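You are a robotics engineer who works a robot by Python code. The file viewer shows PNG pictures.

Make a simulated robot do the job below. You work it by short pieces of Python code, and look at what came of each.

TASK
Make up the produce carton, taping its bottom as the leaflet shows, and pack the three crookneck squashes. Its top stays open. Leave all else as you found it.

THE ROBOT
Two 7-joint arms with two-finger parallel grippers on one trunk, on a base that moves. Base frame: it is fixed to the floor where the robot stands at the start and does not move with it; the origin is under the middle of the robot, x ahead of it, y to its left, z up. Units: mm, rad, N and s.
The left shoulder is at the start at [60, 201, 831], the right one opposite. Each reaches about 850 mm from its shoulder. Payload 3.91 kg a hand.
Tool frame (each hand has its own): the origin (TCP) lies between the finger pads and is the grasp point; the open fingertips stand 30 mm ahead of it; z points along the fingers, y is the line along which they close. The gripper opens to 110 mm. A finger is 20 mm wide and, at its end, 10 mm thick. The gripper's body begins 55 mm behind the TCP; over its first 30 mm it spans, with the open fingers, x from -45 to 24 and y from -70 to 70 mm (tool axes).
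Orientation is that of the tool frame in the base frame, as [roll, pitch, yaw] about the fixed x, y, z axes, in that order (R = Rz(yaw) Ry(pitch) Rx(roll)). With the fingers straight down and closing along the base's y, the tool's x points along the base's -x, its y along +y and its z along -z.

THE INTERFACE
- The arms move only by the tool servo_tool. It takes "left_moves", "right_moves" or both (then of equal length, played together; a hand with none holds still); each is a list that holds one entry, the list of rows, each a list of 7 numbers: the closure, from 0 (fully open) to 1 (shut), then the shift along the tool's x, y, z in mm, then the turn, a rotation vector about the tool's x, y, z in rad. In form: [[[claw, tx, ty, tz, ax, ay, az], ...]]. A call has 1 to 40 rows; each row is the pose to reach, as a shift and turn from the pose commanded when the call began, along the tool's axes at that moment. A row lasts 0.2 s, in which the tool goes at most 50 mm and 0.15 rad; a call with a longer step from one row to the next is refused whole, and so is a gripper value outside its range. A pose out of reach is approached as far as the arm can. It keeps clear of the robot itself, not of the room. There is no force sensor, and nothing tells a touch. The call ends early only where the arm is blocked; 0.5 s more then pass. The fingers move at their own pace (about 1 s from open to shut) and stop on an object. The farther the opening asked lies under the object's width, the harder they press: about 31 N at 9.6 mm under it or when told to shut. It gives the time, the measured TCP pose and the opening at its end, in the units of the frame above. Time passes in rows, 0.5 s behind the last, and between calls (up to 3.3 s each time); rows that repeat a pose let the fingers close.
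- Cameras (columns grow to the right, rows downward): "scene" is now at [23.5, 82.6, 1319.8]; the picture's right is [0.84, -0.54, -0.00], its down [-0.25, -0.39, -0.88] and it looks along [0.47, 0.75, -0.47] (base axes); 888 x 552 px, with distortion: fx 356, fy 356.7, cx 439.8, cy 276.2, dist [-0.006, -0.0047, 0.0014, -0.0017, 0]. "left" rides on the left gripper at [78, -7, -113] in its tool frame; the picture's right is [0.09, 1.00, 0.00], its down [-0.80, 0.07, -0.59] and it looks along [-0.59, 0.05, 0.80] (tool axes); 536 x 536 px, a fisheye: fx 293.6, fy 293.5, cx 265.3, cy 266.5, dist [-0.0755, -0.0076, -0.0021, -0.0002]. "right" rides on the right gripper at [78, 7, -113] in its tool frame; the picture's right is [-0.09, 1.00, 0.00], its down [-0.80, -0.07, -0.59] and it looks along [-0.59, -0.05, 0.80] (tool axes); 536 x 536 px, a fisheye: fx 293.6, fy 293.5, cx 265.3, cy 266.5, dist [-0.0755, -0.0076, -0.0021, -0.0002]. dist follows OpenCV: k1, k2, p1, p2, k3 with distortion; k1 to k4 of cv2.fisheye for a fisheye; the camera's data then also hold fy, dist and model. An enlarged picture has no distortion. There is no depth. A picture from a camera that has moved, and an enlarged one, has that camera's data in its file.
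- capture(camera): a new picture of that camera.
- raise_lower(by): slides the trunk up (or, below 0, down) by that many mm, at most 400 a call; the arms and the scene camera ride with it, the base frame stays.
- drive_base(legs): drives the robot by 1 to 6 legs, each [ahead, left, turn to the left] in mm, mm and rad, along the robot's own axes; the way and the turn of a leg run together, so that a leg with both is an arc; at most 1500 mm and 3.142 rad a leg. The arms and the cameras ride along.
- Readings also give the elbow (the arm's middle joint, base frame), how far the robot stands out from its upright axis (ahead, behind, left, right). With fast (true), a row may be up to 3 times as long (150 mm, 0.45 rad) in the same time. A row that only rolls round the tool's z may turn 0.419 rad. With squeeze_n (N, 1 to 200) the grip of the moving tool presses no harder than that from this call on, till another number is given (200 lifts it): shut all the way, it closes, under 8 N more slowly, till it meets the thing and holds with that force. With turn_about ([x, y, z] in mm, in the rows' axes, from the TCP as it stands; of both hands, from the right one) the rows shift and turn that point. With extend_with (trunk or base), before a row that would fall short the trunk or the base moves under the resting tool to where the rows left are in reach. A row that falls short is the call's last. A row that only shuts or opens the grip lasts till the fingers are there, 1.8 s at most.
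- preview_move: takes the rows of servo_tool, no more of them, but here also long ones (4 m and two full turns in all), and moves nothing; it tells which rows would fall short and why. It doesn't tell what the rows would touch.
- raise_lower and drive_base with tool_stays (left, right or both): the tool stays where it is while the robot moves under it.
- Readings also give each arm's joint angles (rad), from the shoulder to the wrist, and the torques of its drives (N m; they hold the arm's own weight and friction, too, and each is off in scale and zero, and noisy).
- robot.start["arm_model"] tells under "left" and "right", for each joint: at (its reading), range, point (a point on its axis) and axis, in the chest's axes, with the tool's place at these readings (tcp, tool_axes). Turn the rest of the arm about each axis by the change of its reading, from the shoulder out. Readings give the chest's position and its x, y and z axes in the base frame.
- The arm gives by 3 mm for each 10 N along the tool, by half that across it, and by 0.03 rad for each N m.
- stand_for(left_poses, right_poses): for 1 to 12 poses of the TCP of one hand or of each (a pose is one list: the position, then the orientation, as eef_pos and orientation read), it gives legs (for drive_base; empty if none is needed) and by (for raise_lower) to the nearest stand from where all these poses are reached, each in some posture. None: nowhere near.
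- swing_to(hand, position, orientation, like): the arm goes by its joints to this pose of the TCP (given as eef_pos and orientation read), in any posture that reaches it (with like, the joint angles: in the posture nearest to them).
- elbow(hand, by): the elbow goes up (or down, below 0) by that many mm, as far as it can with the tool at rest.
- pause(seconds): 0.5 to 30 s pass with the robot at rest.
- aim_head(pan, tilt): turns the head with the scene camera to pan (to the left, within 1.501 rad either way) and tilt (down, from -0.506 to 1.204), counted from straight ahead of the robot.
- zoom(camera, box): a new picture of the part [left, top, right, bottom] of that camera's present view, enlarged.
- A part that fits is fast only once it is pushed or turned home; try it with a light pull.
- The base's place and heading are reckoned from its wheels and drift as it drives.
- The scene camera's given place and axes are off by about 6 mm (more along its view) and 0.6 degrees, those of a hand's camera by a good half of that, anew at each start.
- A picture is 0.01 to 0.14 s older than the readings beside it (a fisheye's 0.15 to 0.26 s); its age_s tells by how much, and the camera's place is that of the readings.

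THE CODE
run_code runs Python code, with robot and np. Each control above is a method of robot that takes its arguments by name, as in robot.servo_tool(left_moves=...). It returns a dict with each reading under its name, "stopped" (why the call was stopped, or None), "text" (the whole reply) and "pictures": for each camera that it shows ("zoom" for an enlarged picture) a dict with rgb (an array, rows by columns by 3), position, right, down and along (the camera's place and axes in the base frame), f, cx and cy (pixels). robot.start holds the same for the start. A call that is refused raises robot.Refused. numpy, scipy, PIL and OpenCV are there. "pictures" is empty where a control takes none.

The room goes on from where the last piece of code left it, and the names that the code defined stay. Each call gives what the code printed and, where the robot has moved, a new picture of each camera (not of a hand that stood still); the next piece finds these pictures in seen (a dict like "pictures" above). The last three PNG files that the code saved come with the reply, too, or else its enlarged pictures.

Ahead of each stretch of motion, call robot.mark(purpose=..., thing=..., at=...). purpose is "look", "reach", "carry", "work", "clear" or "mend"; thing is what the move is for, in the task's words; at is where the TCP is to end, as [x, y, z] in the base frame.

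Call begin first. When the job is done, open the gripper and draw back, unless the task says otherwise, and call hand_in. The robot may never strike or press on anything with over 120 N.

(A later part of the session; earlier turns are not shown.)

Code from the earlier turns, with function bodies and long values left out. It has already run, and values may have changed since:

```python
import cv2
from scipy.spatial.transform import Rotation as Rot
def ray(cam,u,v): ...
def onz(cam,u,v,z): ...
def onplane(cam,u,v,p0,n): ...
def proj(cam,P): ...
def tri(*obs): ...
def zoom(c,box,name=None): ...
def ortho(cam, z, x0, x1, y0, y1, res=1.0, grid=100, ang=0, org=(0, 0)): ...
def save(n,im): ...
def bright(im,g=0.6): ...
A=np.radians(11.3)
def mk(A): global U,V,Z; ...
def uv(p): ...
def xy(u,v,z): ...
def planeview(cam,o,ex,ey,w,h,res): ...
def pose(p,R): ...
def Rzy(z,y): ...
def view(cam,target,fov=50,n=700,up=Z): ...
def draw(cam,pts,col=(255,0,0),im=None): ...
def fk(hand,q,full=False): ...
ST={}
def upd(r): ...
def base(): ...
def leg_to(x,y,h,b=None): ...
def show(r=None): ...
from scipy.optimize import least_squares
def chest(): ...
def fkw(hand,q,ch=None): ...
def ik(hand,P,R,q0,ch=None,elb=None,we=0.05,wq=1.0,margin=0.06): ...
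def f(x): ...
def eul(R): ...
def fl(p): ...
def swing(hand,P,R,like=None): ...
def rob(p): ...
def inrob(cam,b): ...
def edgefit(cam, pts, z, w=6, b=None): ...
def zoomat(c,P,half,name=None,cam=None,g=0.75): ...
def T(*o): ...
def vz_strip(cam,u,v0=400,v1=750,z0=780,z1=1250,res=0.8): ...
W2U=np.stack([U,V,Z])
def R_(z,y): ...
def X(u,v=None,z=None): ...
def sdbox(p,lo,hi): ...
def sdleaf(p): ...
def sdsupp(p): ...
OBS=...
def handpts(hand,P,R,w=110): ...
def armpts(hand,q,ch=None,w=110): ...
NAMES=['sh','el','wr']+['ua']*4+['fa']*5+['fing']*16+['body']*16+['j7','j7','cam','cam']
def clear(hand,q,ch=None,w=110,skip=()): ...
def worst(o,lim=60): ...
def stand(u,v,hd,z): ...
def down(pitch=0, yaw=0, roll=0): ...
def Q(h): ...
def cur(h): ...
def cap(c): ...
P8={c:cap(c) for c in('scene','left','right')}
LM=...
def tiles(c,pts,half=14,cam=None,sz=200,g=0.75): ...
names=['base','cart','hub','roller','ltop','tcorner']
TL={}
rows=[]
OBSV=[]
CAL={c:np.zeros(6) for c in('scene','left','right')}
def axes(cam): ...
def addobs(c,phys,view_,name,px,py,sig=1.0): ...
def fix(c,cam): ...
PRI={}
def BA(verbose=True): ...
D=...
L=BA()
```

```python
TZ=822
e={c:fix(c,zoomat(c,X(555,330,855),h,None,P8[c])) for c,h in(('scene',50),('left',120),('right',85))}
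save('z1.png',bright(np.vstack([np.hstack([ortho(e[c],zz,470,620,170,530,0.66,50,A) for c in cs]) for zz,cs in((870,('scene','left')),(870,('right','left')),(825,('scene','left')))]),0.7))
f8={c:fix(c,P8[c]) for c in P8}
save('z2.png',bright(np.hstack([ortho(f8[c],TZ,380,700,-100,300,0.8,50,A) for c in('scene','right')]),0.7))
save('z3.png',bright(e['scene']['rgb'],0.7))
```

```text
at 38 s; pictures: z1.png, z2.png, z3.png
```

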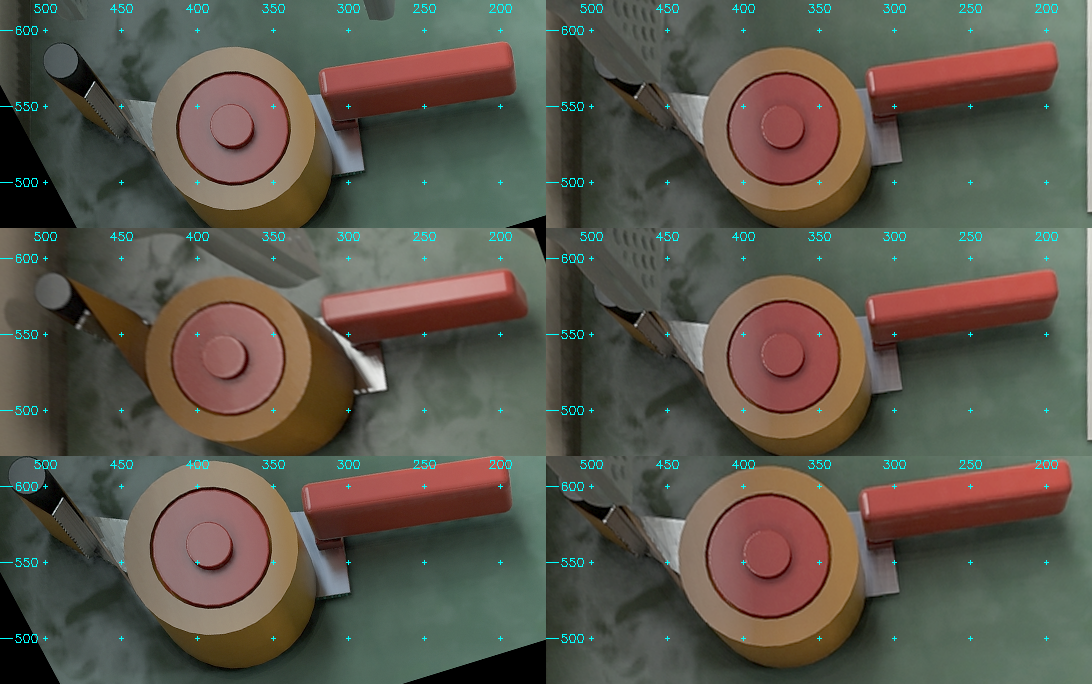

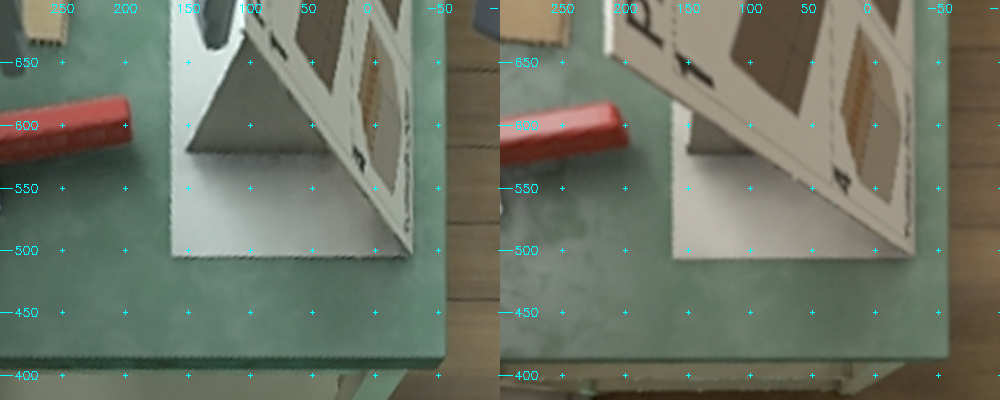

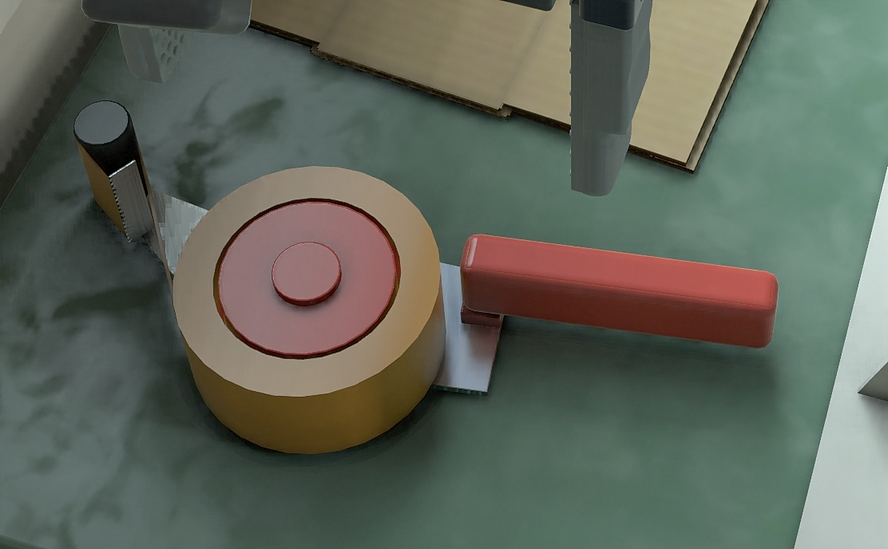

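```python
from scipy.spatial.transform import Slerp
from scipy.ndimage import gaussian_filter1d
OBS['table']=lambda p:sdbox(p,[413,-58,0],[1950,545,822])
CMD={};CLAW={'left':0.,'right':0.}
def sync(*hs):
    for h in (hs or('left','right')): CMD[h]=cur(h)
def cl(w): return float(np.clip(1-w/110.,0,1))
def path(h,wps,v=40,w=0.12,smooth=1.0,start=None):
    """wps: list of (P world or None, R or None, claw or None[, speed mm/row]); returns rows of (P,R,claw)"""
    P,R=CMD[h] if start is None else start[:2];c=CLAW[h] if start is None else start[2]
    Ps=[np.array(P,float)];Rs=[R];Cs=[c];Ts=[0.]
    for wp in wps:
        p=Ps[-1] if wp[0] is None else np.array(wp[0],float);r=Rs[-1] if wp[1] is None else wp[1];k=Cs[-1] if wp[2] is None else wp[2]
        sp=wp[3] if len(wp)>3 else v
        dt=max(np.linalg.norm(p-Ps[-1])/sp,Rot.from_matrix(r@Rs[-1].T).magnitude()/w,abs(k-Cs[-1])*3 if wp[0] is None and wp[1] is None else 0,1e-3)
        Ps.append(p);Rs.append(r);Cs.append(k);Ts.append(Ts[-1]+dt)
    return np.array(Ts),np.array(Ps),Rs,np.array(Cs),smooth
def sample(pa,n=None):
    Ts,Ps,Rs,Cs,sm=pa
    n0=int(np.ceil(Ts[-1]+2*sm-1e-6));n=max(n0,1) if n is None else n
    K=10;pad=sm/(Ts[-1]+2*sm)*n
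    tt=np.arange(0,n*K+1)/K;s=np.clip((tt-pad)/(n-2*pad),0,1)*Ts[-1]
    P=np.stack([np.interp(s,Ts,Ps[:,i]) for i in range(3)],1);C=np.interp(s,Ts,Cs)
    q=Slerp(Ts,Rot.from_matrix(np.array(Rs)))(s).as_quat()
    for i in range(1,len(q)):
        if q[i]@q[i-1]<0:q[i]*=-1
    if sm>0:
        sg=pad*K/2;P=gaussian_filter1d(P,sg,axis=0,mode='nearest',truncate=2);q=gaussian_filter1d(q,sg,axis=0,mode='nearest',truncate=2)
    out=[(P[i*K],Rot.from_quat(q[i*K]).as_matrix(),C[i*K]) for i in range(1,n+1)]
    out[-1]=(Ps[-1],Rs[-1],Cs[-1]);return out
def plan(left=None,right=None,**kw):
    pa={h:path(h,w_,**kw) for h,w_ in(('left',left),('right',right)) if w_}
    n=max(len(sample(p)) for p in pa.values())
    return {h:sample(p,n) for h,p in pa.items()}
def simq(h,rows,q=None,ch=None):
    q=Q(h) if q is None else q;out=[]
    for P,R,c in rows:
        q,e1,e2=ik(h,P,R,q,ch,wq=1.0,margin=0.02);out.append((q,e1,e2,c))
    return out
def check(pl,lim=30,skip=(),q0={},ch=None,quiet=False):
    sq={h:simq(h,r,q0.get(h),ch) for h,r in pl.items()};n=len(next(iter(sq.values())))
    for h,s in sq.items():
        wst={}
        for i,(q,e1,e2,c) in enumerate(s):
            for k,v in clear(h,q,ch,110*(1-c),skip).items():
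                if v[0]<lim and(k not in wst or v[0]<wst[k][0]): wst[k]=v+(i,)
        print(h,n,'rows; ikerr',round(max(x[1] for x in s),1),round(max(x[2] for x in s),3),'q',s[-1][0].round(2),'elb',uv(fkw(h,s[-1][0],ch)[2][3]).round(),wst)
    best=(1e9,)
    for i in range(n):
        a=[armpts(h,sq[h][i][0] if h in sq else q0.get(h,Q(h)),ch,110*(1-(sq[h][i][3] if h in sq else CLAW[h]))) for h in('left','right')]
        d=np.linalg.norm(a[0][0][:,None]-a[1][0][None],axis=-1)-a[0][1][:,None]-a[1][1][None]
        k=np.unravel_index(d.argmin(),d.shape)
        if d[k]<best[0]:best=(int(d[k]),NAMES[k[0]],NAMES[k[1]],i)
    print('arm-arm',best);return {h:s[-1][0] for h,s in sq.items()}
def torows(h,rows):
    P0,R0=CMD[h]
    return [[float(c)]+fl(R0.T@(P-P0))+fl(Rot.from_matrix(R0.T@R).as_rotvec()) for P,R,c in rows]
def run(pl,quiet=False,**kw):
    n=len(next(iter(pl.values())))
    for i in range(0,n,40):
        a={h+'_moves':[torows(h,r[i:i+40])] for h,r in pl.items()}
        r=upd(robot.servo_tool(**a,**kw))
        for h,rw in pl.items(): x=rw[i:i+40][-1];CMD[h]=(x[0],x[1]);CLAW[h]=x[2]
        if r['stopped']: print('STOPPED',r['stopped']);sync(*pl);break
    if not quiet:
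        for h in pl:
            p,R=cur(h);print(h,'at',uv(p).round(1),'err',uv(p-CMD[h][0]).round(1),'rot',uv(Rot.from_matrix(R@CMD[h][1].T).as_rotvec()).round(3),'w',ST[h+'_gripper_width'],'elb',uv(ST[h+'_elbow']).round(),'q',np.round(Q(h),2),worst(clear(h,Q(h),None,ST[h+'_gripper_width']),30))
    return r
def prev(pl):
    print(robot.preview_move(**{h+'_moves':[torows(h,r[:40])] for h,r in pl.items()})['text'])
def mark(p,t,at): robot.mark(purpose=p,thing=t,at=fl(at))
sync()
hd=np.array([18,-125,0.]);hd/=np.linalg.norm(hd);GY=np.degrees(np.arctan2(hd[1],hd[0]))+180;print(GY)
G0=np.array([566,318,861.])+19*hd
pl=plan(left=[(X(400,345,1230),down(0,0),None)],right=[(X(490,230,1150),down(5,65),None),(X(G0+[0,0,90]),down(0,GY),cl(50))])
check(pl,60);prev(pl)
```

```text
98.19426333463021
left 15 rows; ikerr 0.0 0.0 q [-0.07 -0.2   0.25  1.82 -0.28  1.63  0.31] elb [ 104.  441. 1417.] {'wall': (23, 'el', 5)}
right 15 rows; ikerr 0.0 0.0 q [-0.54  1.23  0.43  1.12 -0.72  1.2  -0.58] elb [ 446.   35. 1268.] {'leaf': (47, 'cam', 12)}
arm-arm (-7, 'body', 'body', 5)
every row is in reach
at 38 s; pictures: scene
```

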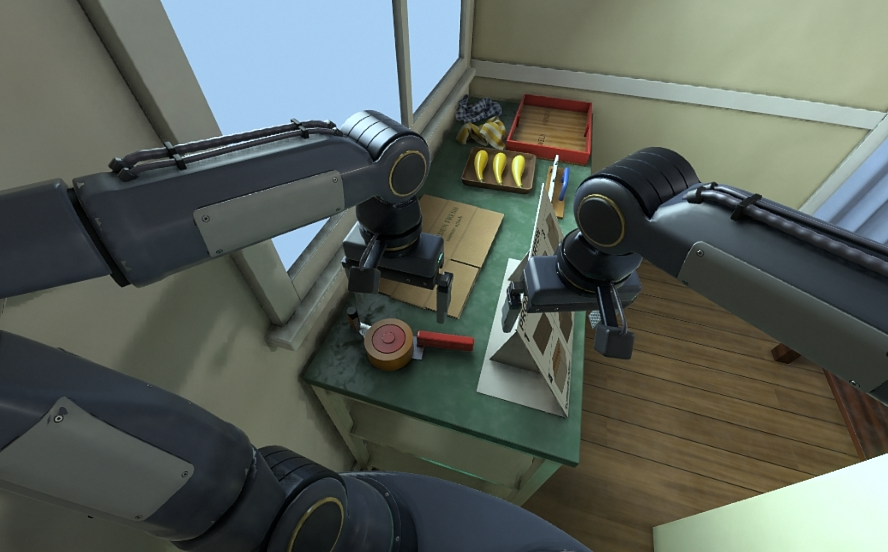

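```python
pl=plan(left=[(X(375,345,1200),down(0,0),None),(X(372,348,1202),None,None,0.4)],right=[(X(555,195,1175),down(5,65),None),(X(G0+[0,0,190]),down(0,GY),cl(55)),(X(G0+[0,0,90]),down(0,GY),cl(50))])
check(pl,60)
```

```text
left 16 rows; ikerr 0.0 0.0 q [-0.08 -0.29  0.22  1.96 -0.27  1.56  0.3 ] elb [  74.  441. 1409.] {'wall': (22, 'el', 1)}
right 16 rows; ikerr 0.0 0.0 q [-0.54  1.23  0.42  1.12 -0.7   1.2  -0.59] elb [ 444.   37. 1270.] {'leaf': (59, 'cam', 14)}
arm-arm (64, 'body', 'body', 0)
at 38 s; pictures: none, as the robot has not moved
```

```python
mark('reach','tape dispenser',X(G0+[0,0,90]))
run(pl)
P9={c:cap(c) for c in('scene','left','right')}
```

```text
left at [ 371.6  347.6 1202.3] err [-0.4 -0.4  0.3] rot [-0.001  0.002  0.   ] w 109.9 elb [  74.  442. 1409.] q [-0.07 -0.3   0.24  1.97 -0.26  1.57  0.31] {'wall': (22, 'el')}
right at [568.6 299.3 950. ] err [-0.1  0.1 -1. ] rot [ 0.001 -0.001 -0.001] w 49.7 elb [ 442.   35. 1271.] q [-0.54  1.22  0.41  1.14 -0.7   1.19 -0.58] {}
at 43 s; pictures: scene, right, left
```

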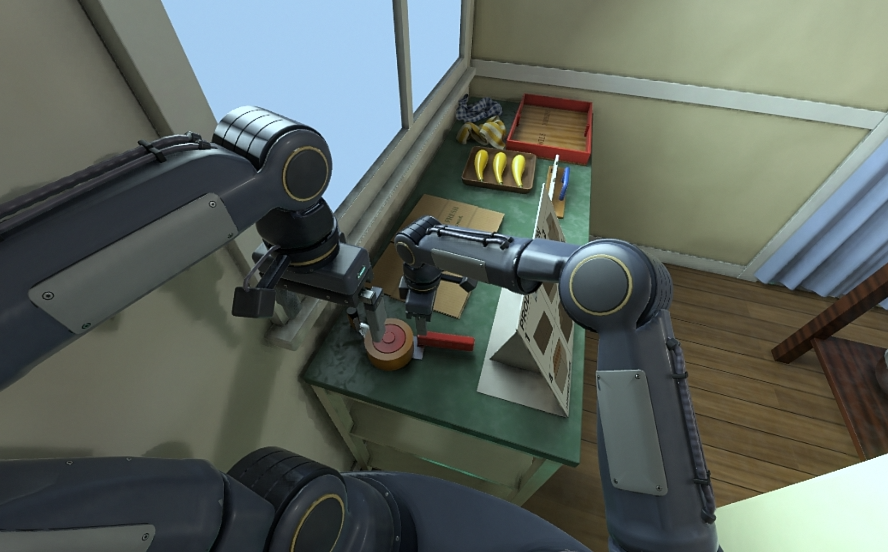

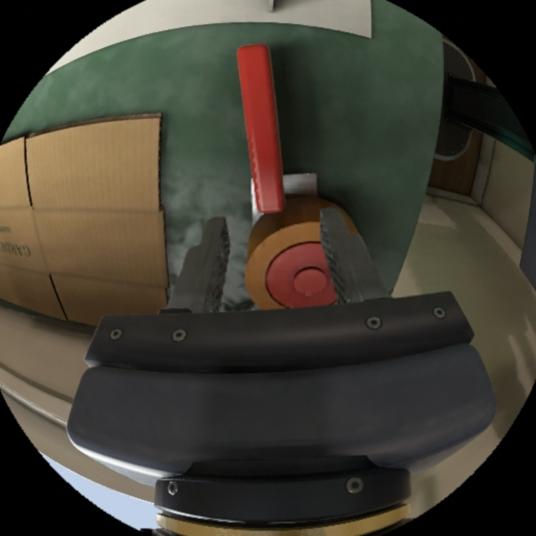

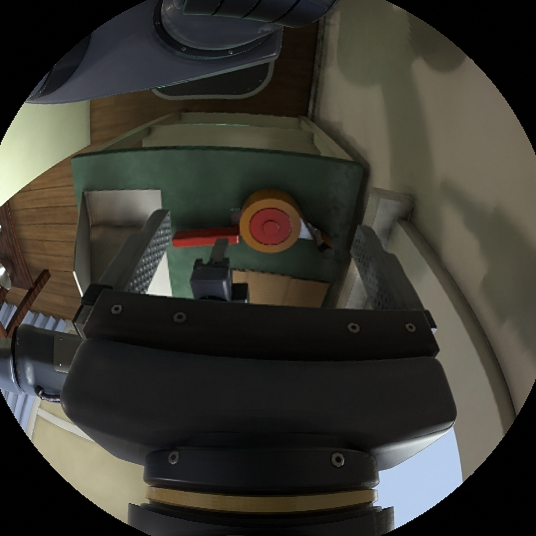

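```python
def obs_tiles(spec,half=12,sz=200):
    # spec: list of (cam name, landmark world point)
    ims=[];out=[];cams={c:cap(c) for c in {s[0] for s in spec}}
    for c,P in spec:
        cf=fix(c,cams[c]);q=proj(cf,P)[0];o,d=ray(cams[c],*q);Pr=o+d*np.linalg.norm(P-o)
        im,cs=tiles(c,[Pr],half,cams[c],sz);ims.append(im);out.append((c,cams[c],cs[0]))
    n=6
    while len(ims)%n: ims.append(np.zeros_like(ims[0]))
    save('z1.png',np.vstack([np.hstack(ims[i:i+n]) for i in range(0,len(ims),n)]));return out
L['slit']=X(853,331,831);L['slit2']=X(858,430,831);L['plate']=X(529,298,825)
sp=[('right','base'),('right','cart'),('right','hub'),('right','slit'),('right','slit2'),('right','plate'),('left','base'),('left','hub'),('left','roller'),('left','ltop'),('left','plate'),('scene','plate')]
ot=obs_tiles([(c,L[n]) for c,n in sp])
hr=fix('right',zoomat('right',X(575,270,865),110,None,P9['right']))
save('z2.png',bright(ortho(hr,870,500,640,170,430,0.4,50,A),0.7))
```

```text
at 43 s; pictures: z1.png, z2.png
```

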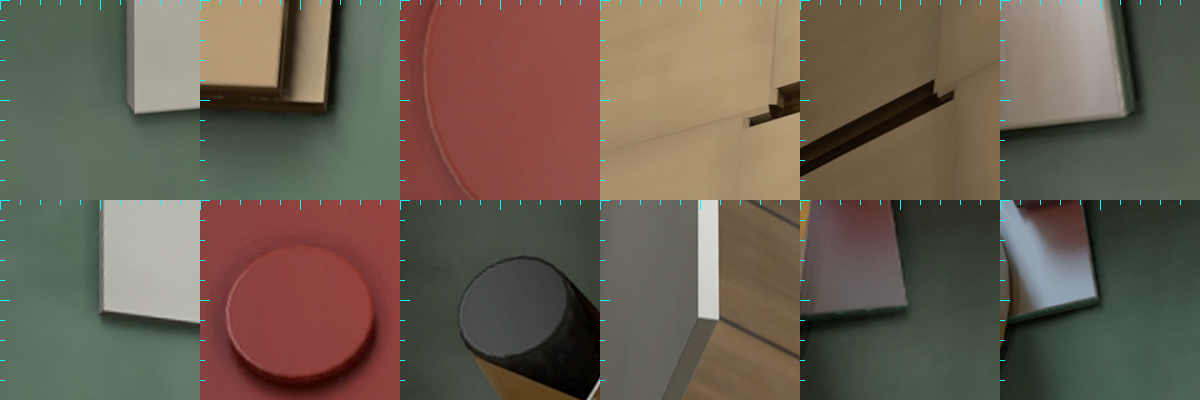

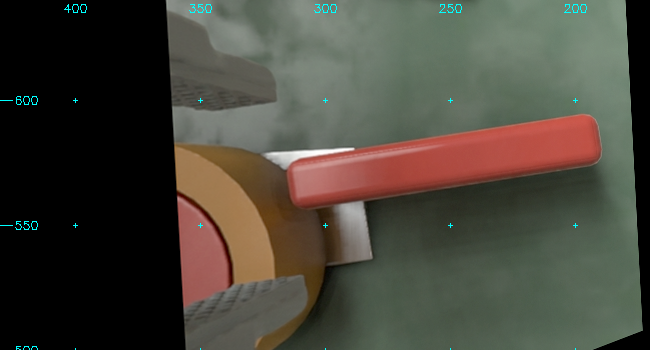

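```python
def addtiles(ot,sp,pix,sig=1):
    for (c,ph,vw),(c2,n),p in zip(ot,sp,pix):
        if p is not None: addobs(c,ph,vw,n,*p,sig=sig)
addtiles(ot,sp,[(135,113),(127,103),None,None,None,(122,117),(103,111),(100,110),(113,107),(98,118),(106,105),(97,97)])
L.update(BA())
hr=fix('right',zoomat('right',X(575,270,865),110,None,P9['right']))
for zz in(868,872): print(uv(onz(hr,*proj(hr,X(566,315,870))[0],zz)))
save('z1.png',bright(np.hstack([ortho(hr,870,520,620,170,350,0.4,50,A),ortho(fix('left',zoomat('left',X(575,270,865),60,None,P9['left'])),870,520,620,170,350,0.4,50,A)]),0.7))
```

```text
scene [1.2 0.1 6.2] [ 0.08  0.43 -0.18]
left [ 0.3 -0.1 -5. ] [ 0.04  0.06 -0.16]
right [-2.2  0.4  3.3] [-0.06 -0.13 -0.09]
base [493.9 159.8 825.1]
cart [661.3 243.2 827.2]
hub [531.6 370.4 881.6]
ltop [ 494.6  120.7 1083.8]
plate [529.4 295.8 826.1]
roller [573.7 481.8 879.8]
tcorner [417.9 -60.2 817.6]
res [0.3 0.5 0.7 0.7 0.5 0.2 1.3 0.8 1.  0.8 0.7 0.2 0.2 0.3 0.3 0.3 0.6 0.3 0.2 0.1 1.1 0.6 0.5 1.2 0.4 0.5]
[565.897 315.964 868.   ]
[566.096 314.016 872.   ]
at 43 s; pictures: z1.png
```

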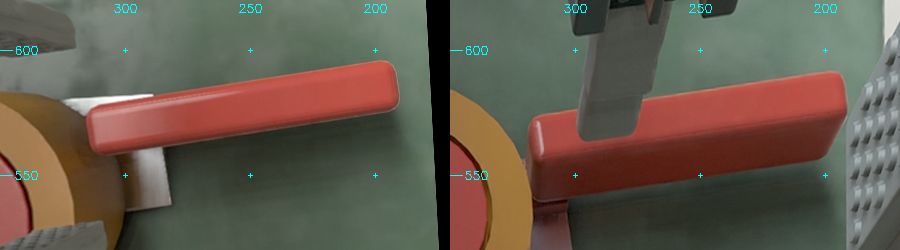

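```python
GY=98.5;G0=np.array([570.5,295,860.])
mark('reach','tape dispenser',X(G0))
run(plan(right=[(X(G0),down(0,GY),cl(42),30)]))
run(plan(right=[(None,None,1.0)],smooth=0))
GUN_HOME=cur('right');print(uv(GUN_HOME[0]))
gh=cap('right')
mark('carry','tape dispenser (out of the way)',X(270,-600,1120))
run(plan(right=[(X(G0+[0,-5,30]),None,None,20),(X(G0+[-5,-40,150]),None,None)]))
```

```text
right at [570.1 296.8 858.6] err [-0.4  1.8 -1.4] rot [ 0.005 -0.002  0.002] w 41.9 elb [ 462.   48. 1228.] q [-0.52  1.37  0.35  1.14 -0.75  1.02 -0.57] {'table': (8, 'fing'), 'leaf': (29, 'fa')}
right at [570.8 295.9 859.3] err [ 0.3  0.9 -0.7] rot [ 0.004  0.001 -0.003] w 21.8 elb [ 462.   48. 1228.] q [-0.52  1.37  0.35  1.14 -0.75  1.02 -0.57] {'table': (8, 'fing'), 'leaf': (29, 'fa')}
[570.843 295.881 859.3  ]
right at [ 566.6  255.6 1009.1] err [ 1.1  0.6 -0.9] rot [-0.006 -0.005 -0.005] w 21.8 elb [ 432.  -10. 1311.] q [-0.49  1.04  0.44  1.26 -0.67  1.25 -0.61] {}
at 48 s; pictures: scene, right
```

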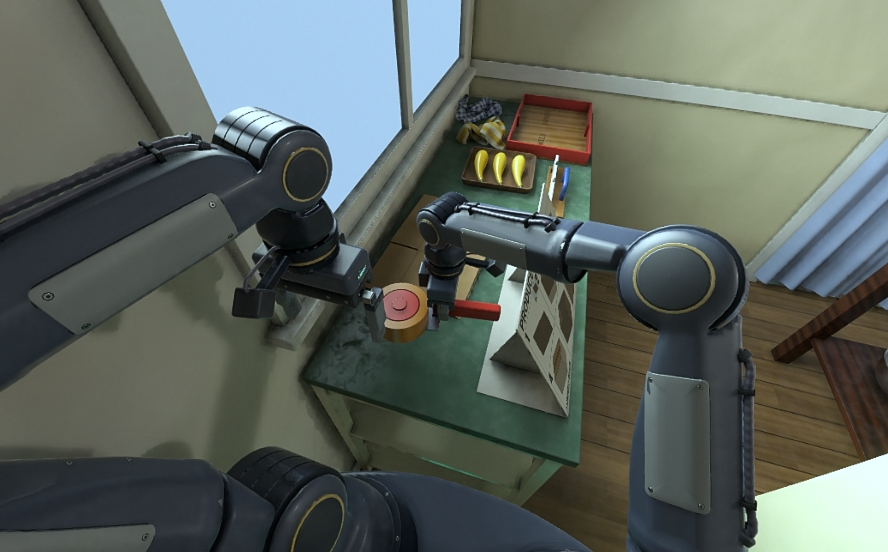

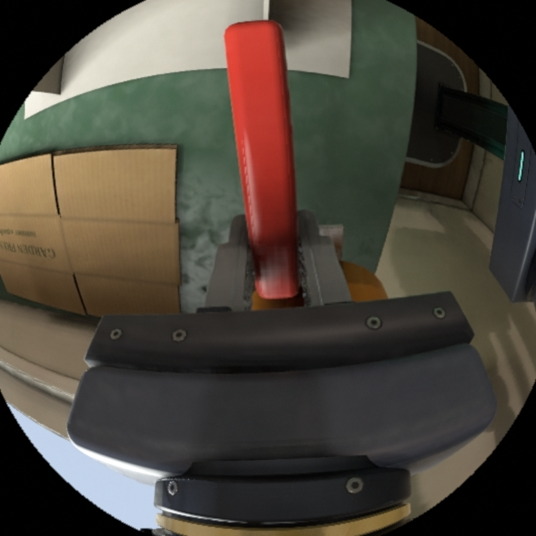

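```python
P10={c:cap(c) for c in('scene','left','right')}
save('z1.png',np.hstack([gh['rgb'][0:320,180:380],P10['right']['rgb'][0:320,180:380]]))
gl=fix('left',zoomat('left',X(545,370,1010),110,'z2.png',P10['left']))
fs=fix('scene',zoomat('scene',X(900,380,828),60,None,P10['scene']))
save('z3.png',bright(np.hstack([ortho(fix('right',P10['right']),830,620,1150,200,570,0.8,50,A),ortho(fs,830,620,1150,200,570,0.8,50,A)]),0.7))
```

```text
at 48 s; pictures: z1.png, z2.png, z3.png
```

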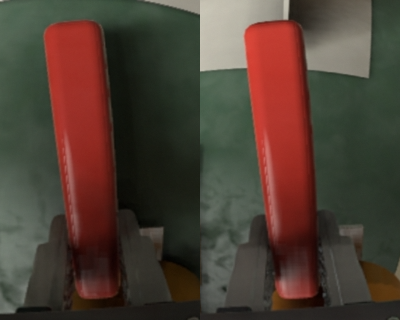

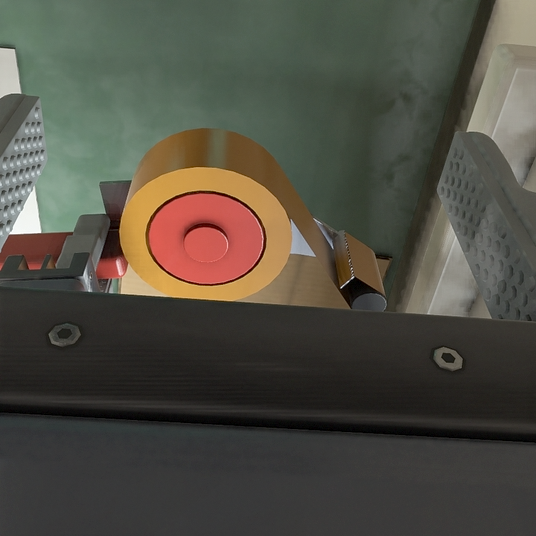

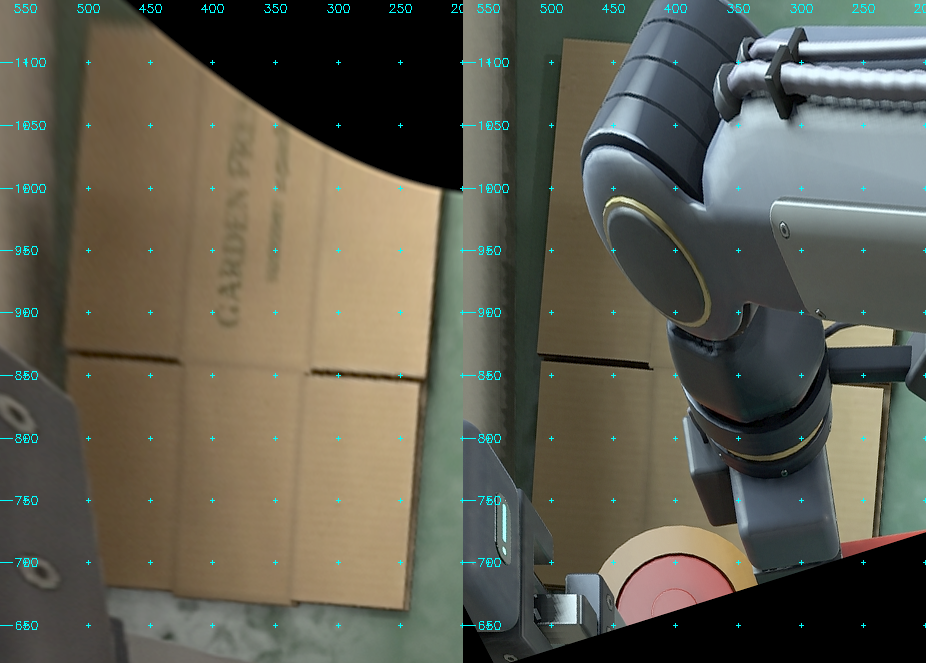

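```python
pl=plan(right=[(X(555,235,1180),down(0,90),None),(X(480,0,1185),down(0,55),None),(X(360,-380,1180),down(0,15),None),(X(270,-600,1165),down(0,0),None)],v=45)
check(pl,60);prev(pl)
run(pl)
P11=cap('right')
```

```text
right 26 rows; ikerr 0.0 0.0 q [ 0.97  0.4  -0.66  0.86  0.23  1.6  -1.5 ] elb [ 248. -289. 1362.] {'leaf': (38, 'cam', 0), 'ctop': (56, 'fing', 25)}
arm-arm (70, 'body', 'body', 4)
every row is in reach
right at [ 269.1 -600.3 1162.9] err [-0.9 -0.3 -2.1] rot [-0.001  0.003 -0.004] w 0.1 elb [ 249. -288. 1364.] q [ 0.94  0.41 -0.72  0.87  0.27  1.6  -1.52] {}
at 54 s; pictures: scene, right
```

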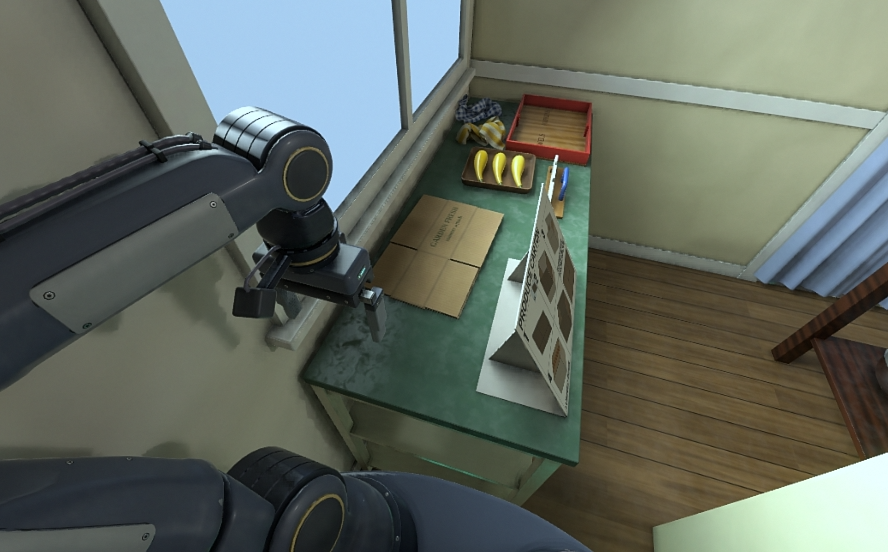

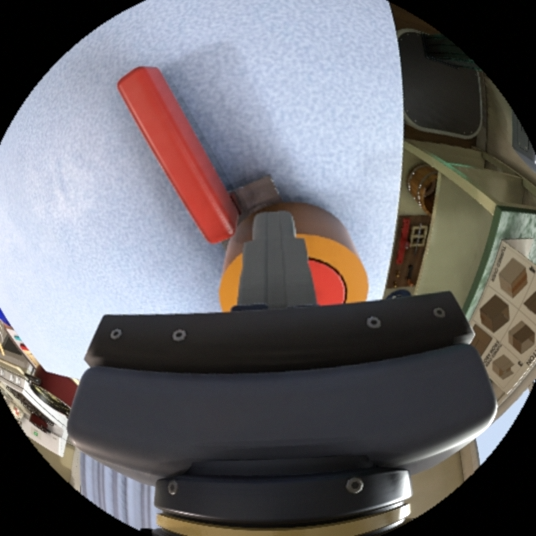

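```python
LOG=[]
_upd=upd
def upd(r):
    _upd(r);LOG.append({k:v for k,v in ST.items()});return r
print(ST['right_joint torques'],ST['right_joint angles'])
gz=fix('right',zoom('right',[100,40,400,340]));save('z1.png',bright(gz['rgb'],0.8))
f11=fix('right',P11)
for zz in(1120,1126,1132):
    a=uv(onz(f11,135,72,zz));b=uv(onz(f11,219,238,zz));print(zz,a,b,np.linalg.norm(a-b))
for zz in(1070,1080,1090): print(zz,[uv(onz(f11,*p,zz)).round() for p in[(392,10),(403,100),(385,295)]])
save('z2.png',bright(ortho(f11,1128,140,480,-720,-440,0.5,50,A),0.8))
```

```text
[-1.92, -14.95, -0.59, -6.33, -0.14, 0.02, 0.04] [0.942, 0.412, -0.723, 0.867, 0.269, 1.595, -1.517]
1120 [ 167.455 -665.824 1120.   ] [ 281.694 -632.989 1120.   ] 118.86451428858199
1126 [ 168.428 -663.114 1126.   ] [ 278.239 -631.552 1126.   ] 114.25670994583136
1132 [ 169.401 -660.404 1132.   ] [ 274.783 -630.115 1132.   ] 109.64890560308079
1070 [array([ 113., -494., 1070.]), array([ 200., -495., 1070.]), array([ 389., -492., 1070.])]
1080 [array([ 117., -499., 1080.]), array([ 199., -500., 1080.]), array([ 380., -497., 1080.])]
1090 [array([ 121., -504., 1090.]), array([ 199., -505., 1090.]), array([ 370., -502., 1090.])]
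at 54 s; pictures: z1.png, z2.png
```

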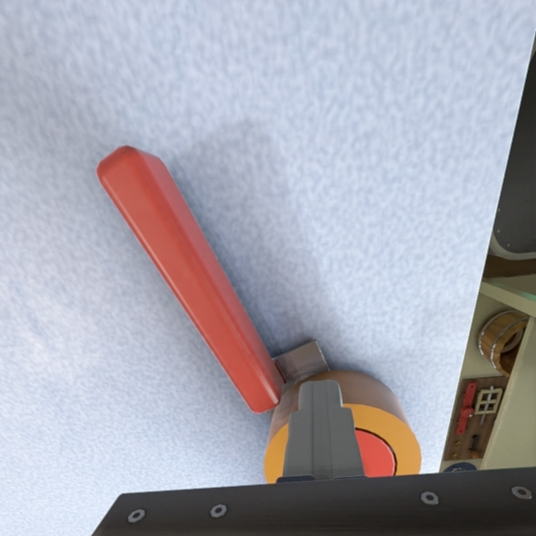

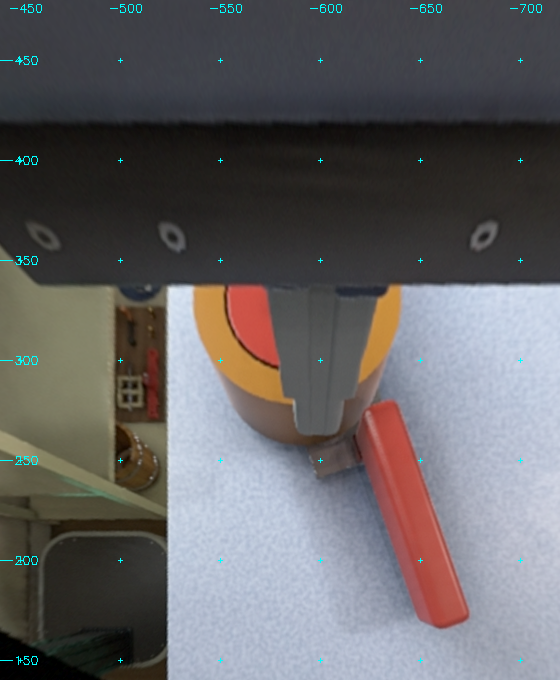

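```python
OBS['ctop']=lambda p:sdbox(p,[-410,-1100,1035],[562,-490,1070])
TZ=823
fs=fix('scene',zoomat('scene',X(900,380,828),62,None,cap('scene')))
save('z1.png',bright(ortho(fs,832,630,1150,200,570,0.6,50,A),0.7))
sync()
pl=plan(left=[(X(620,365,1030),down(5,-3.5),cl(60)),(X(735,375,905),down(5,-3.5),cl(60))],right=[(X(290,-560,1215),None,None),(X(400,-60,1200),down(0,20),None)])
qq=check(pl,40)
CMDb=dict(CMD);CMD['left']=pl['left'][-1][:2]
p2=plan(left=[(X(735,375,859),None,None),(X(497,392,859),down(5,0),None)]);CMD.update(CMDb)
check(p2,40,q0=qq)
```

```text
left 17 rows; ikerr 0.0 0.0 q [ 0.13  1.    0.08  1.13 -0.5   0.95  0.11] elb [ 452.  419. 1268.] {'wall': (27, 'el', 0)}
right 17 rows; ikerr 0.0 0.0 q [ 0.1  -0.16  0.52  1.91 -0.24  1.51  0.09] elb [ 118. -191. 1423.] {}
arm-arm (266, 'sh', 'sh', 0)
left 10 rows; ikerr 0.0 0.0 q [ 0.06  0.66 -0.23  2.12 -0.69  0.27  0.41] elb [ 376.  425. 1356.] {'table': (6, 'fing', 3), 'wall': (31, 'el', 5)}
arm-arm (266, 'sh', 'sh', 0)
at 54 s; pictures: z1.png
```

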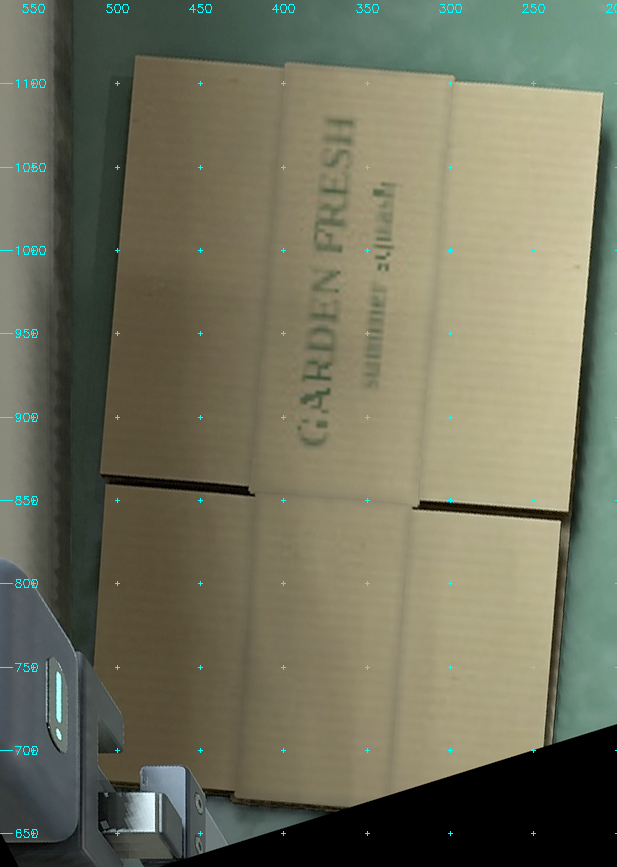

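```python
OBS['wall']=lambda p:np.where(p[...,0]>380,528,543)-p[...,1]
OBS['sill']=lambda p:sdbox(p,[390,498,925],[1950,600,978])
pl=plan(left=[(X(620,365,1030),down(0,-4.8),cl(60)),(X(735,378,885),down(0,-4.8),cl(60))],right=[(X(290,-560,1215),None,None),(X(400,-60,1200),down(0,20),None)])
check(pl,30)
mark('reach','produce carton',X(735,378,859))
run(pl)
P12={c:cap(c) for c in('scene','left','right')}
```

```text
left 17 rows; ikerr 0.0 0.0 q [ 0.14  1.08  0.08  1.02 -0.48  1.06  0.05] elb [ 466.  415. 1244.] {}
right 17 rows; ikerr 0.0 0.0 q [ 0.1  -0.16  0.52  1.91 -0.24  1.51  0.09] elb [ 118. -191. 1423.] {}
arm-arm (266, 'sh', 'sh', 0)
left at [737.3 381.7 886.3] err [2.3 3.7 1.3] rot [ 0.    -0.003  0.001] w 60.0 elb [ 468.  417. 1251.] q [ 0.13  1.07  0.06  1.03 -0.47  1.04  0.05] {}
right at [ 398.8  -59.8 1202.2] err [-1.2  0.2  2.2] rot [ 0.003 -0.     0.001] w 0.1 elb [ 115. -192. 1422.] q [ 0.07 -0.18  0.48  1.92 -0.24  1.52  0.08] {}
at 59 s; pictures: scene, right, left
```

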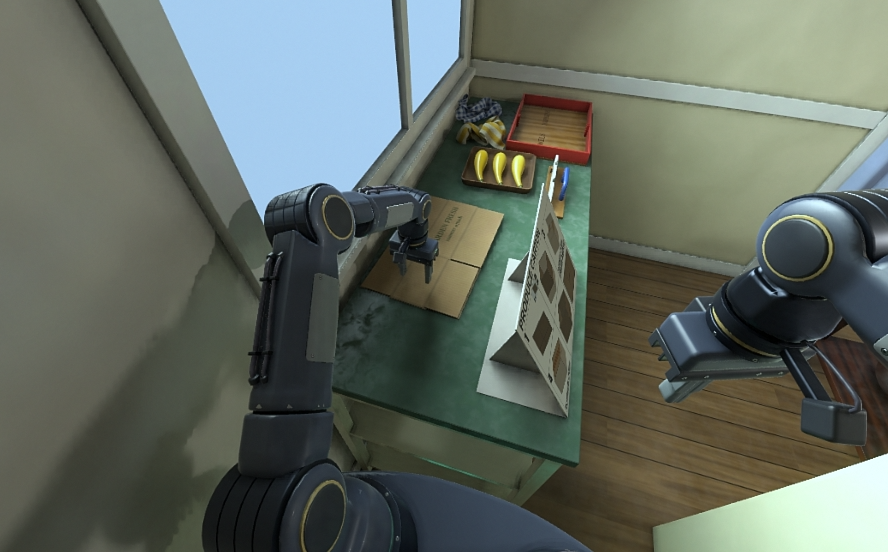

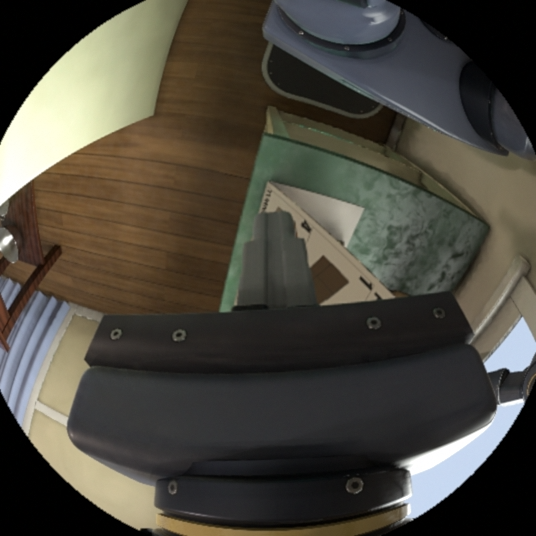

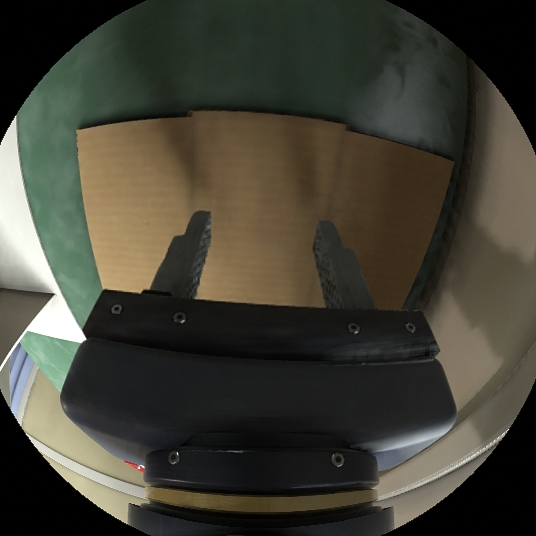

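```python
def blend(h,k=0.6):
    p,R=cur(h);P0,R0=CMD[h]
    CMD[h]=(P0+(p-P0)*(k if np.linalg.norm(p-P0)<2 else 0.85),Rot.from_rotvec(0.5*Rot.from_matrix(R@R0.T).as_rotvec()).as_matrix()@R0)
blend('left');blend('right')
L['c2']=X(665,247,831);L['c3']=X(682,514,831);L['c4']=X(667,333,831);L['c5']=X(674,432,831)
sp=[('left','c2'),('left','c3'),('left','c4'),('left','c5'),('left','base'),('left','base'),('scene','c2'),('scene','c3'),('scene','c4'),('scene','c5'),('scene','base')]
ot=obs_tiles([(c,L[n]) for c,n in sp],half=11)
```

```text
at 59 s; pictures: z1.png
```

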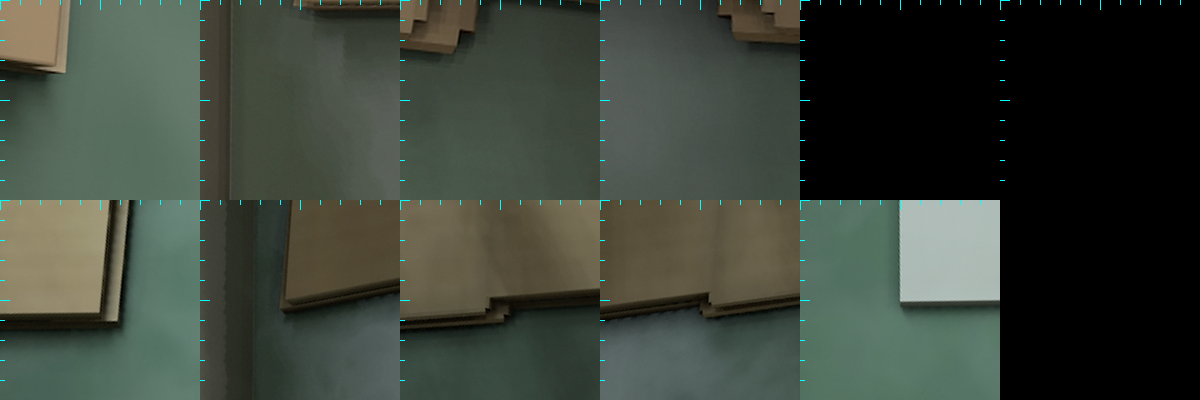

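```python
addtiles(ot,sp,[(55,62),(100,6),None,None,None,None,(100,112),(89,102),None,None,(101,101)])
addobs(*ot[0],'cart',66,72);addobs(*ot[6],'cart',119,122)
L.update(BA())
```

```text
scene [1.3 0.7 3.2] [ 0.15  0.49 -0.15]
left [ 0.7 -1.1 -6.5] [-0.08  0.02 -0.14]
right [-3.3  0.   2.2] [-0.09 -0.26 -0.08]
base [494.4 158.5 822.7]
c2 [666.6 246.6 825.1]
c3 [689.7 521.9 822.1]
cart [665.6 242.9 821.3]
hub [533.  371.  878.6]
ltop [ 494.8  119.3 1083. ]
plate [530.5 295.8 824. ]
roller [575.9 483.2 876.6]
tcorner [417.7 -62.9 814.6]
res [0.2 0.4 0.4 0.9 0.6 0.4 1.4 0.5 0.8 0.7 0.5 0.2 0.7 0.2 0.3 0.3 0.6 0.4 0.5 0.3 1.  0.6 0.5 1.3 0.7 0.4 0.2 0.  0.6 0.2 0.1 0.7 0.5]
at 59 s; pictures: none, as the robot has not moved
```

```python
tq0=np.array(ST['left_joint torques'])
mark('work','produce carton (draw it nearer)',X(497,378,854))
run(plan(left=[(X(735,378,854),None,None,12)],smooth=0.7))
print(tq0,ST['left_joint torques'])
z=zoomat('left',X(735,413,826),50,'z1.png')
```

```text
left at [735.8 378.  859.2] err [0.8 0.  5.2] rot [ 0.001 -0.006 -0.001] w 60.0 elb [ 477.  412. 1232.] q [ 0.14  1.12  0.05  1.03 -0.48  1.    0.06] {'table': (7, 'fing')}
[ -6.74 -18.62   2.59  -4.64   0.     0.    -0.07] [-5.71, -11.84, 2.95, -2.11, 0.45, -0.55, -0.05]
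at 60 s; pictures: scene, left, z1.png
```

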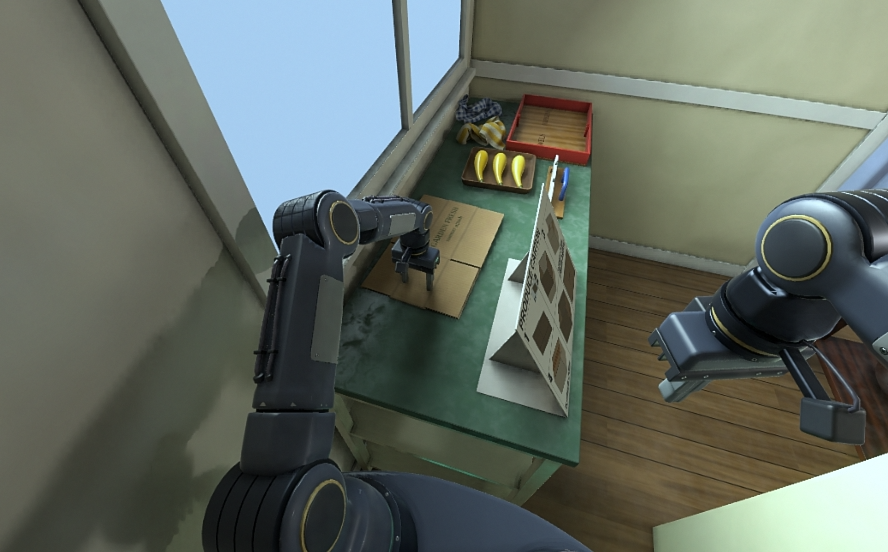

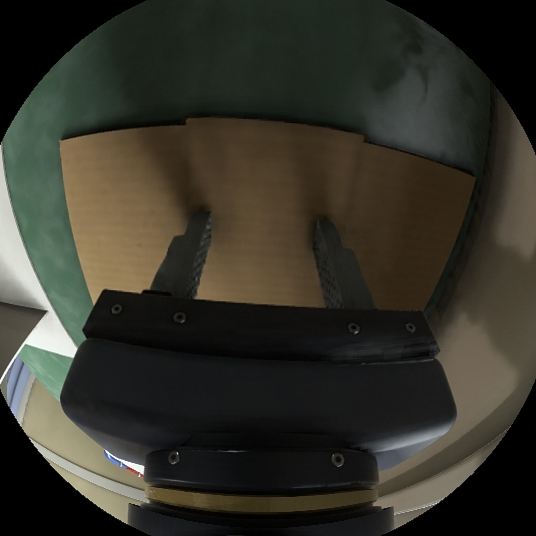

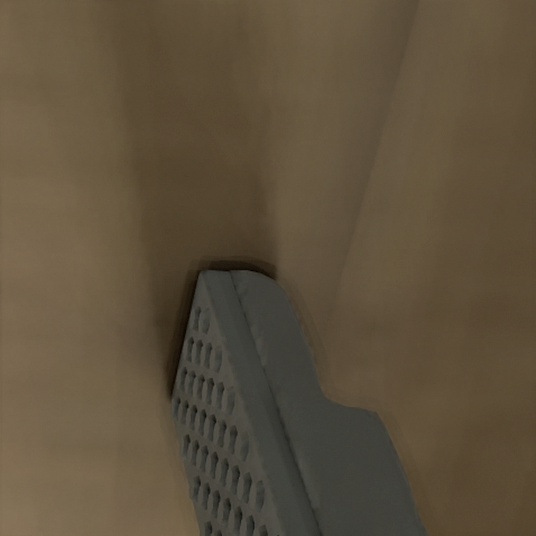

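```python
PRI['c2']=(829.5,0.4);PRI['c3']=(829.5,0.4)
L.update(BA())
pl=plan(left=[(X(732,378,856),None,None,10),(X(497,378,856),down(0,0),None,28)])
check(pl,25)
run(pl)
P13={c:cap(c) for c in('scene','left')}
```

```text
scene [1.4 0.4 1.9] [ 0.22  0.48 -0.09]
left [ 0.5 -0.4 -9.6] [-0.14  0.06 -0.14]
right [-3.   0.9  0.9] [-0.12 -0.25 -0.05]
base [494.1 158.7 825. ]
c2 [665.4 247.2 829.5]
c3 [687.4 518.6 829.5]
cart [664.7 242.9 824.4]
hub [532.7 371.2 880.8]
ltop [ 493.8  119.2 1085.9]
plate [530.3 295.8 826.3]
roller [576.  483.6 878.5]
tcorner [417.  -61.9 818.6]
res [0.2 0.3 0.2 0.9 0.4 0.4 1.1 0.7 0.7 0.7 0.4 0.1 0.6 0.2 0.3 0.3 0.4 0.3 0.5 0.2 1.2 0.6 0.4 1.2 0.7 0.6 0.3 0.3 1.  1.2 0.2 0.5 0.4]
left 11 rows; ikerr 0.0 0.0 q [ 0.06  0.69 -0.18  2.07 -0.63  0.4   0.39] elb [ 385.  424. 1349.] {'table': (2, 'fing', 0)}
arm-arm (266, 'sh', 'sh', 0)
left at [497.5 375.4 859.5] err [ 0.5 -2.6  3.5] rot [-0.003 -0.011 -0.006] w 60.0 elb [ 385.  425. 1349.] q [ 0.06  0.68 -0.16  2.08 -0.66  0.39  0.42] {'table': (6, 'fing')}
at 63 s; pictures: scene, left
```

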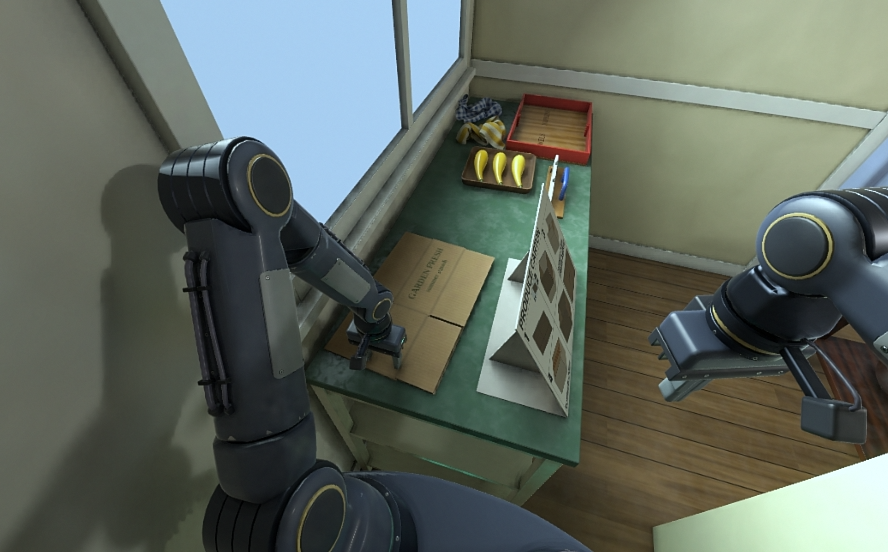

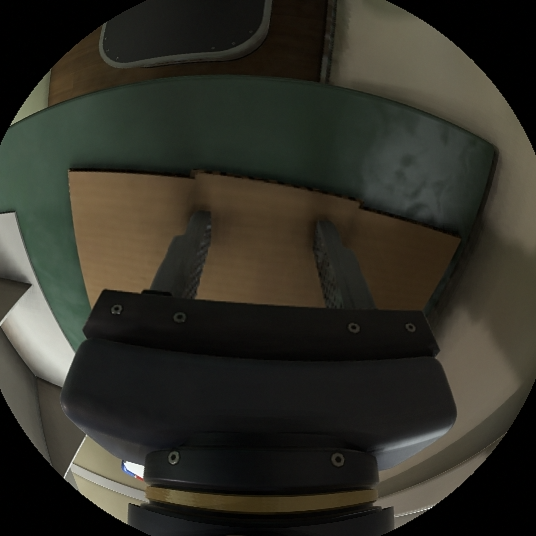

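```python
TZ=822
fs=fix('scene',zoomat('scene',X(680,370,828),85,None,P13['scene']))
save('z1.png',bright(ortho(fs,830,400,950,140,570,0.6,50,A),0.7))
print(LOG[-1]['left_joint torques'])
```

```text
[-3.25, -9.02, 1.49, -0.49, 0.11, 0.57, -0.14]
at 63 s; pictures: z1.png
```

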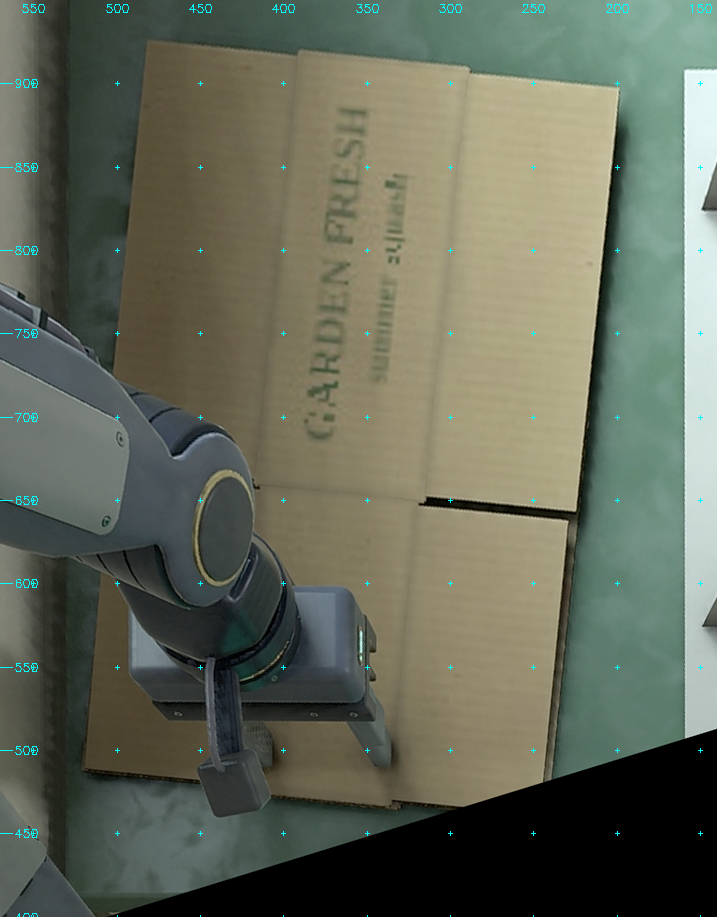

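```python
def tiltv(t,yaw=0,pitch=0):
    # fingers down, tips leaning toward +v by t degrees
    return W2U.T@Rot.from_euler('z',np.radians(yaw)).as_matrix()@Rot.from_euler('x',np.radians(t)).as_matrix()@W2U@down(pitch,0)
def tip(p,R,w=110,side=-1,x=0,zz=30):
    # TCP for the inner edge of one fingertip at table point p
    return X(p)-R@np.array([x,side*w/2,zz])
print(uv(tiltv(18)[:,2]),uv(tiltv(18)[:,1]))
CMD['left']=(CMD['left'][0]+X(0.5,-2,0),CMD['left'][1])
Rh=tiltv(16,-5)
pl=plan(left=[(X(505,372,895),None,None,25),(tip((700,215,880),Rh),Rh,0.0),(tip((735,205,836),Rh),Rh,0.0,20)])
check(pl,40)
```

```text
[-0.     0.309 -0.951] [0.    0.951 0.309]
left 13 rows; ikerr 0.0 0.0 q [-0.24  1.25 -0.09  0.95 -0.59  1.14  0.42] elb [ 483.  290. 1234.] {'wall': (31, 'el', 0), 'table': (7, 'fing', 0), 'leaf': (0, 'wr', 11), 'supp': (37, 'fing', 12)}
arm-arm (213, 'el', 'body', 11)
at 63 s; pictures: none, as the robot has not moved
```

```python
Rh=tiltv(8,-5)
pl=plan(left=[(X(505,372,895),None,None,25),(tip((700,215,880),Rh),Rh,0.0),(tip((740,206,834),Rh),Rh,0.0,20)])
check(pl,40)
mark('reach','produce carton (lip of the upper flap)',pl['left'][-1][0])
run(pl);blend('left')
z=fix('left',zoomat('left',X(715,212,828),55,'z1.png'))
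zs=fix('scene',zoomat('scene',X(740,212,828),25,'z2.png'))
```

```text
left 13 rows; ikerr 0.0 0.0 q [-0.15  1.23 -0.02  0.94 -0.53  1.09  0.33] elb [ 486.  318. 1229.] {'wall': (31, 'el', 0), 'table': (7, 'fing', 0), 'leaf': (34, 'wr', 11), 'supp': (38, 'fing', 12)}
arm-arm (241, 'el', 'body', 12)
left at [745.6 254.1 871.9] err [ 1.2 -2.   0.5] rot [-0.002  0.004  0.002] w 109.9 elb [ 483.  319. 1232.] q [-0.15  1.22 -0.04  0.95 -0.51  1.09  0.32] {'table': (14, 'fing')}
at 66 s; pictures: scene, left, z1.png, z2.png
```

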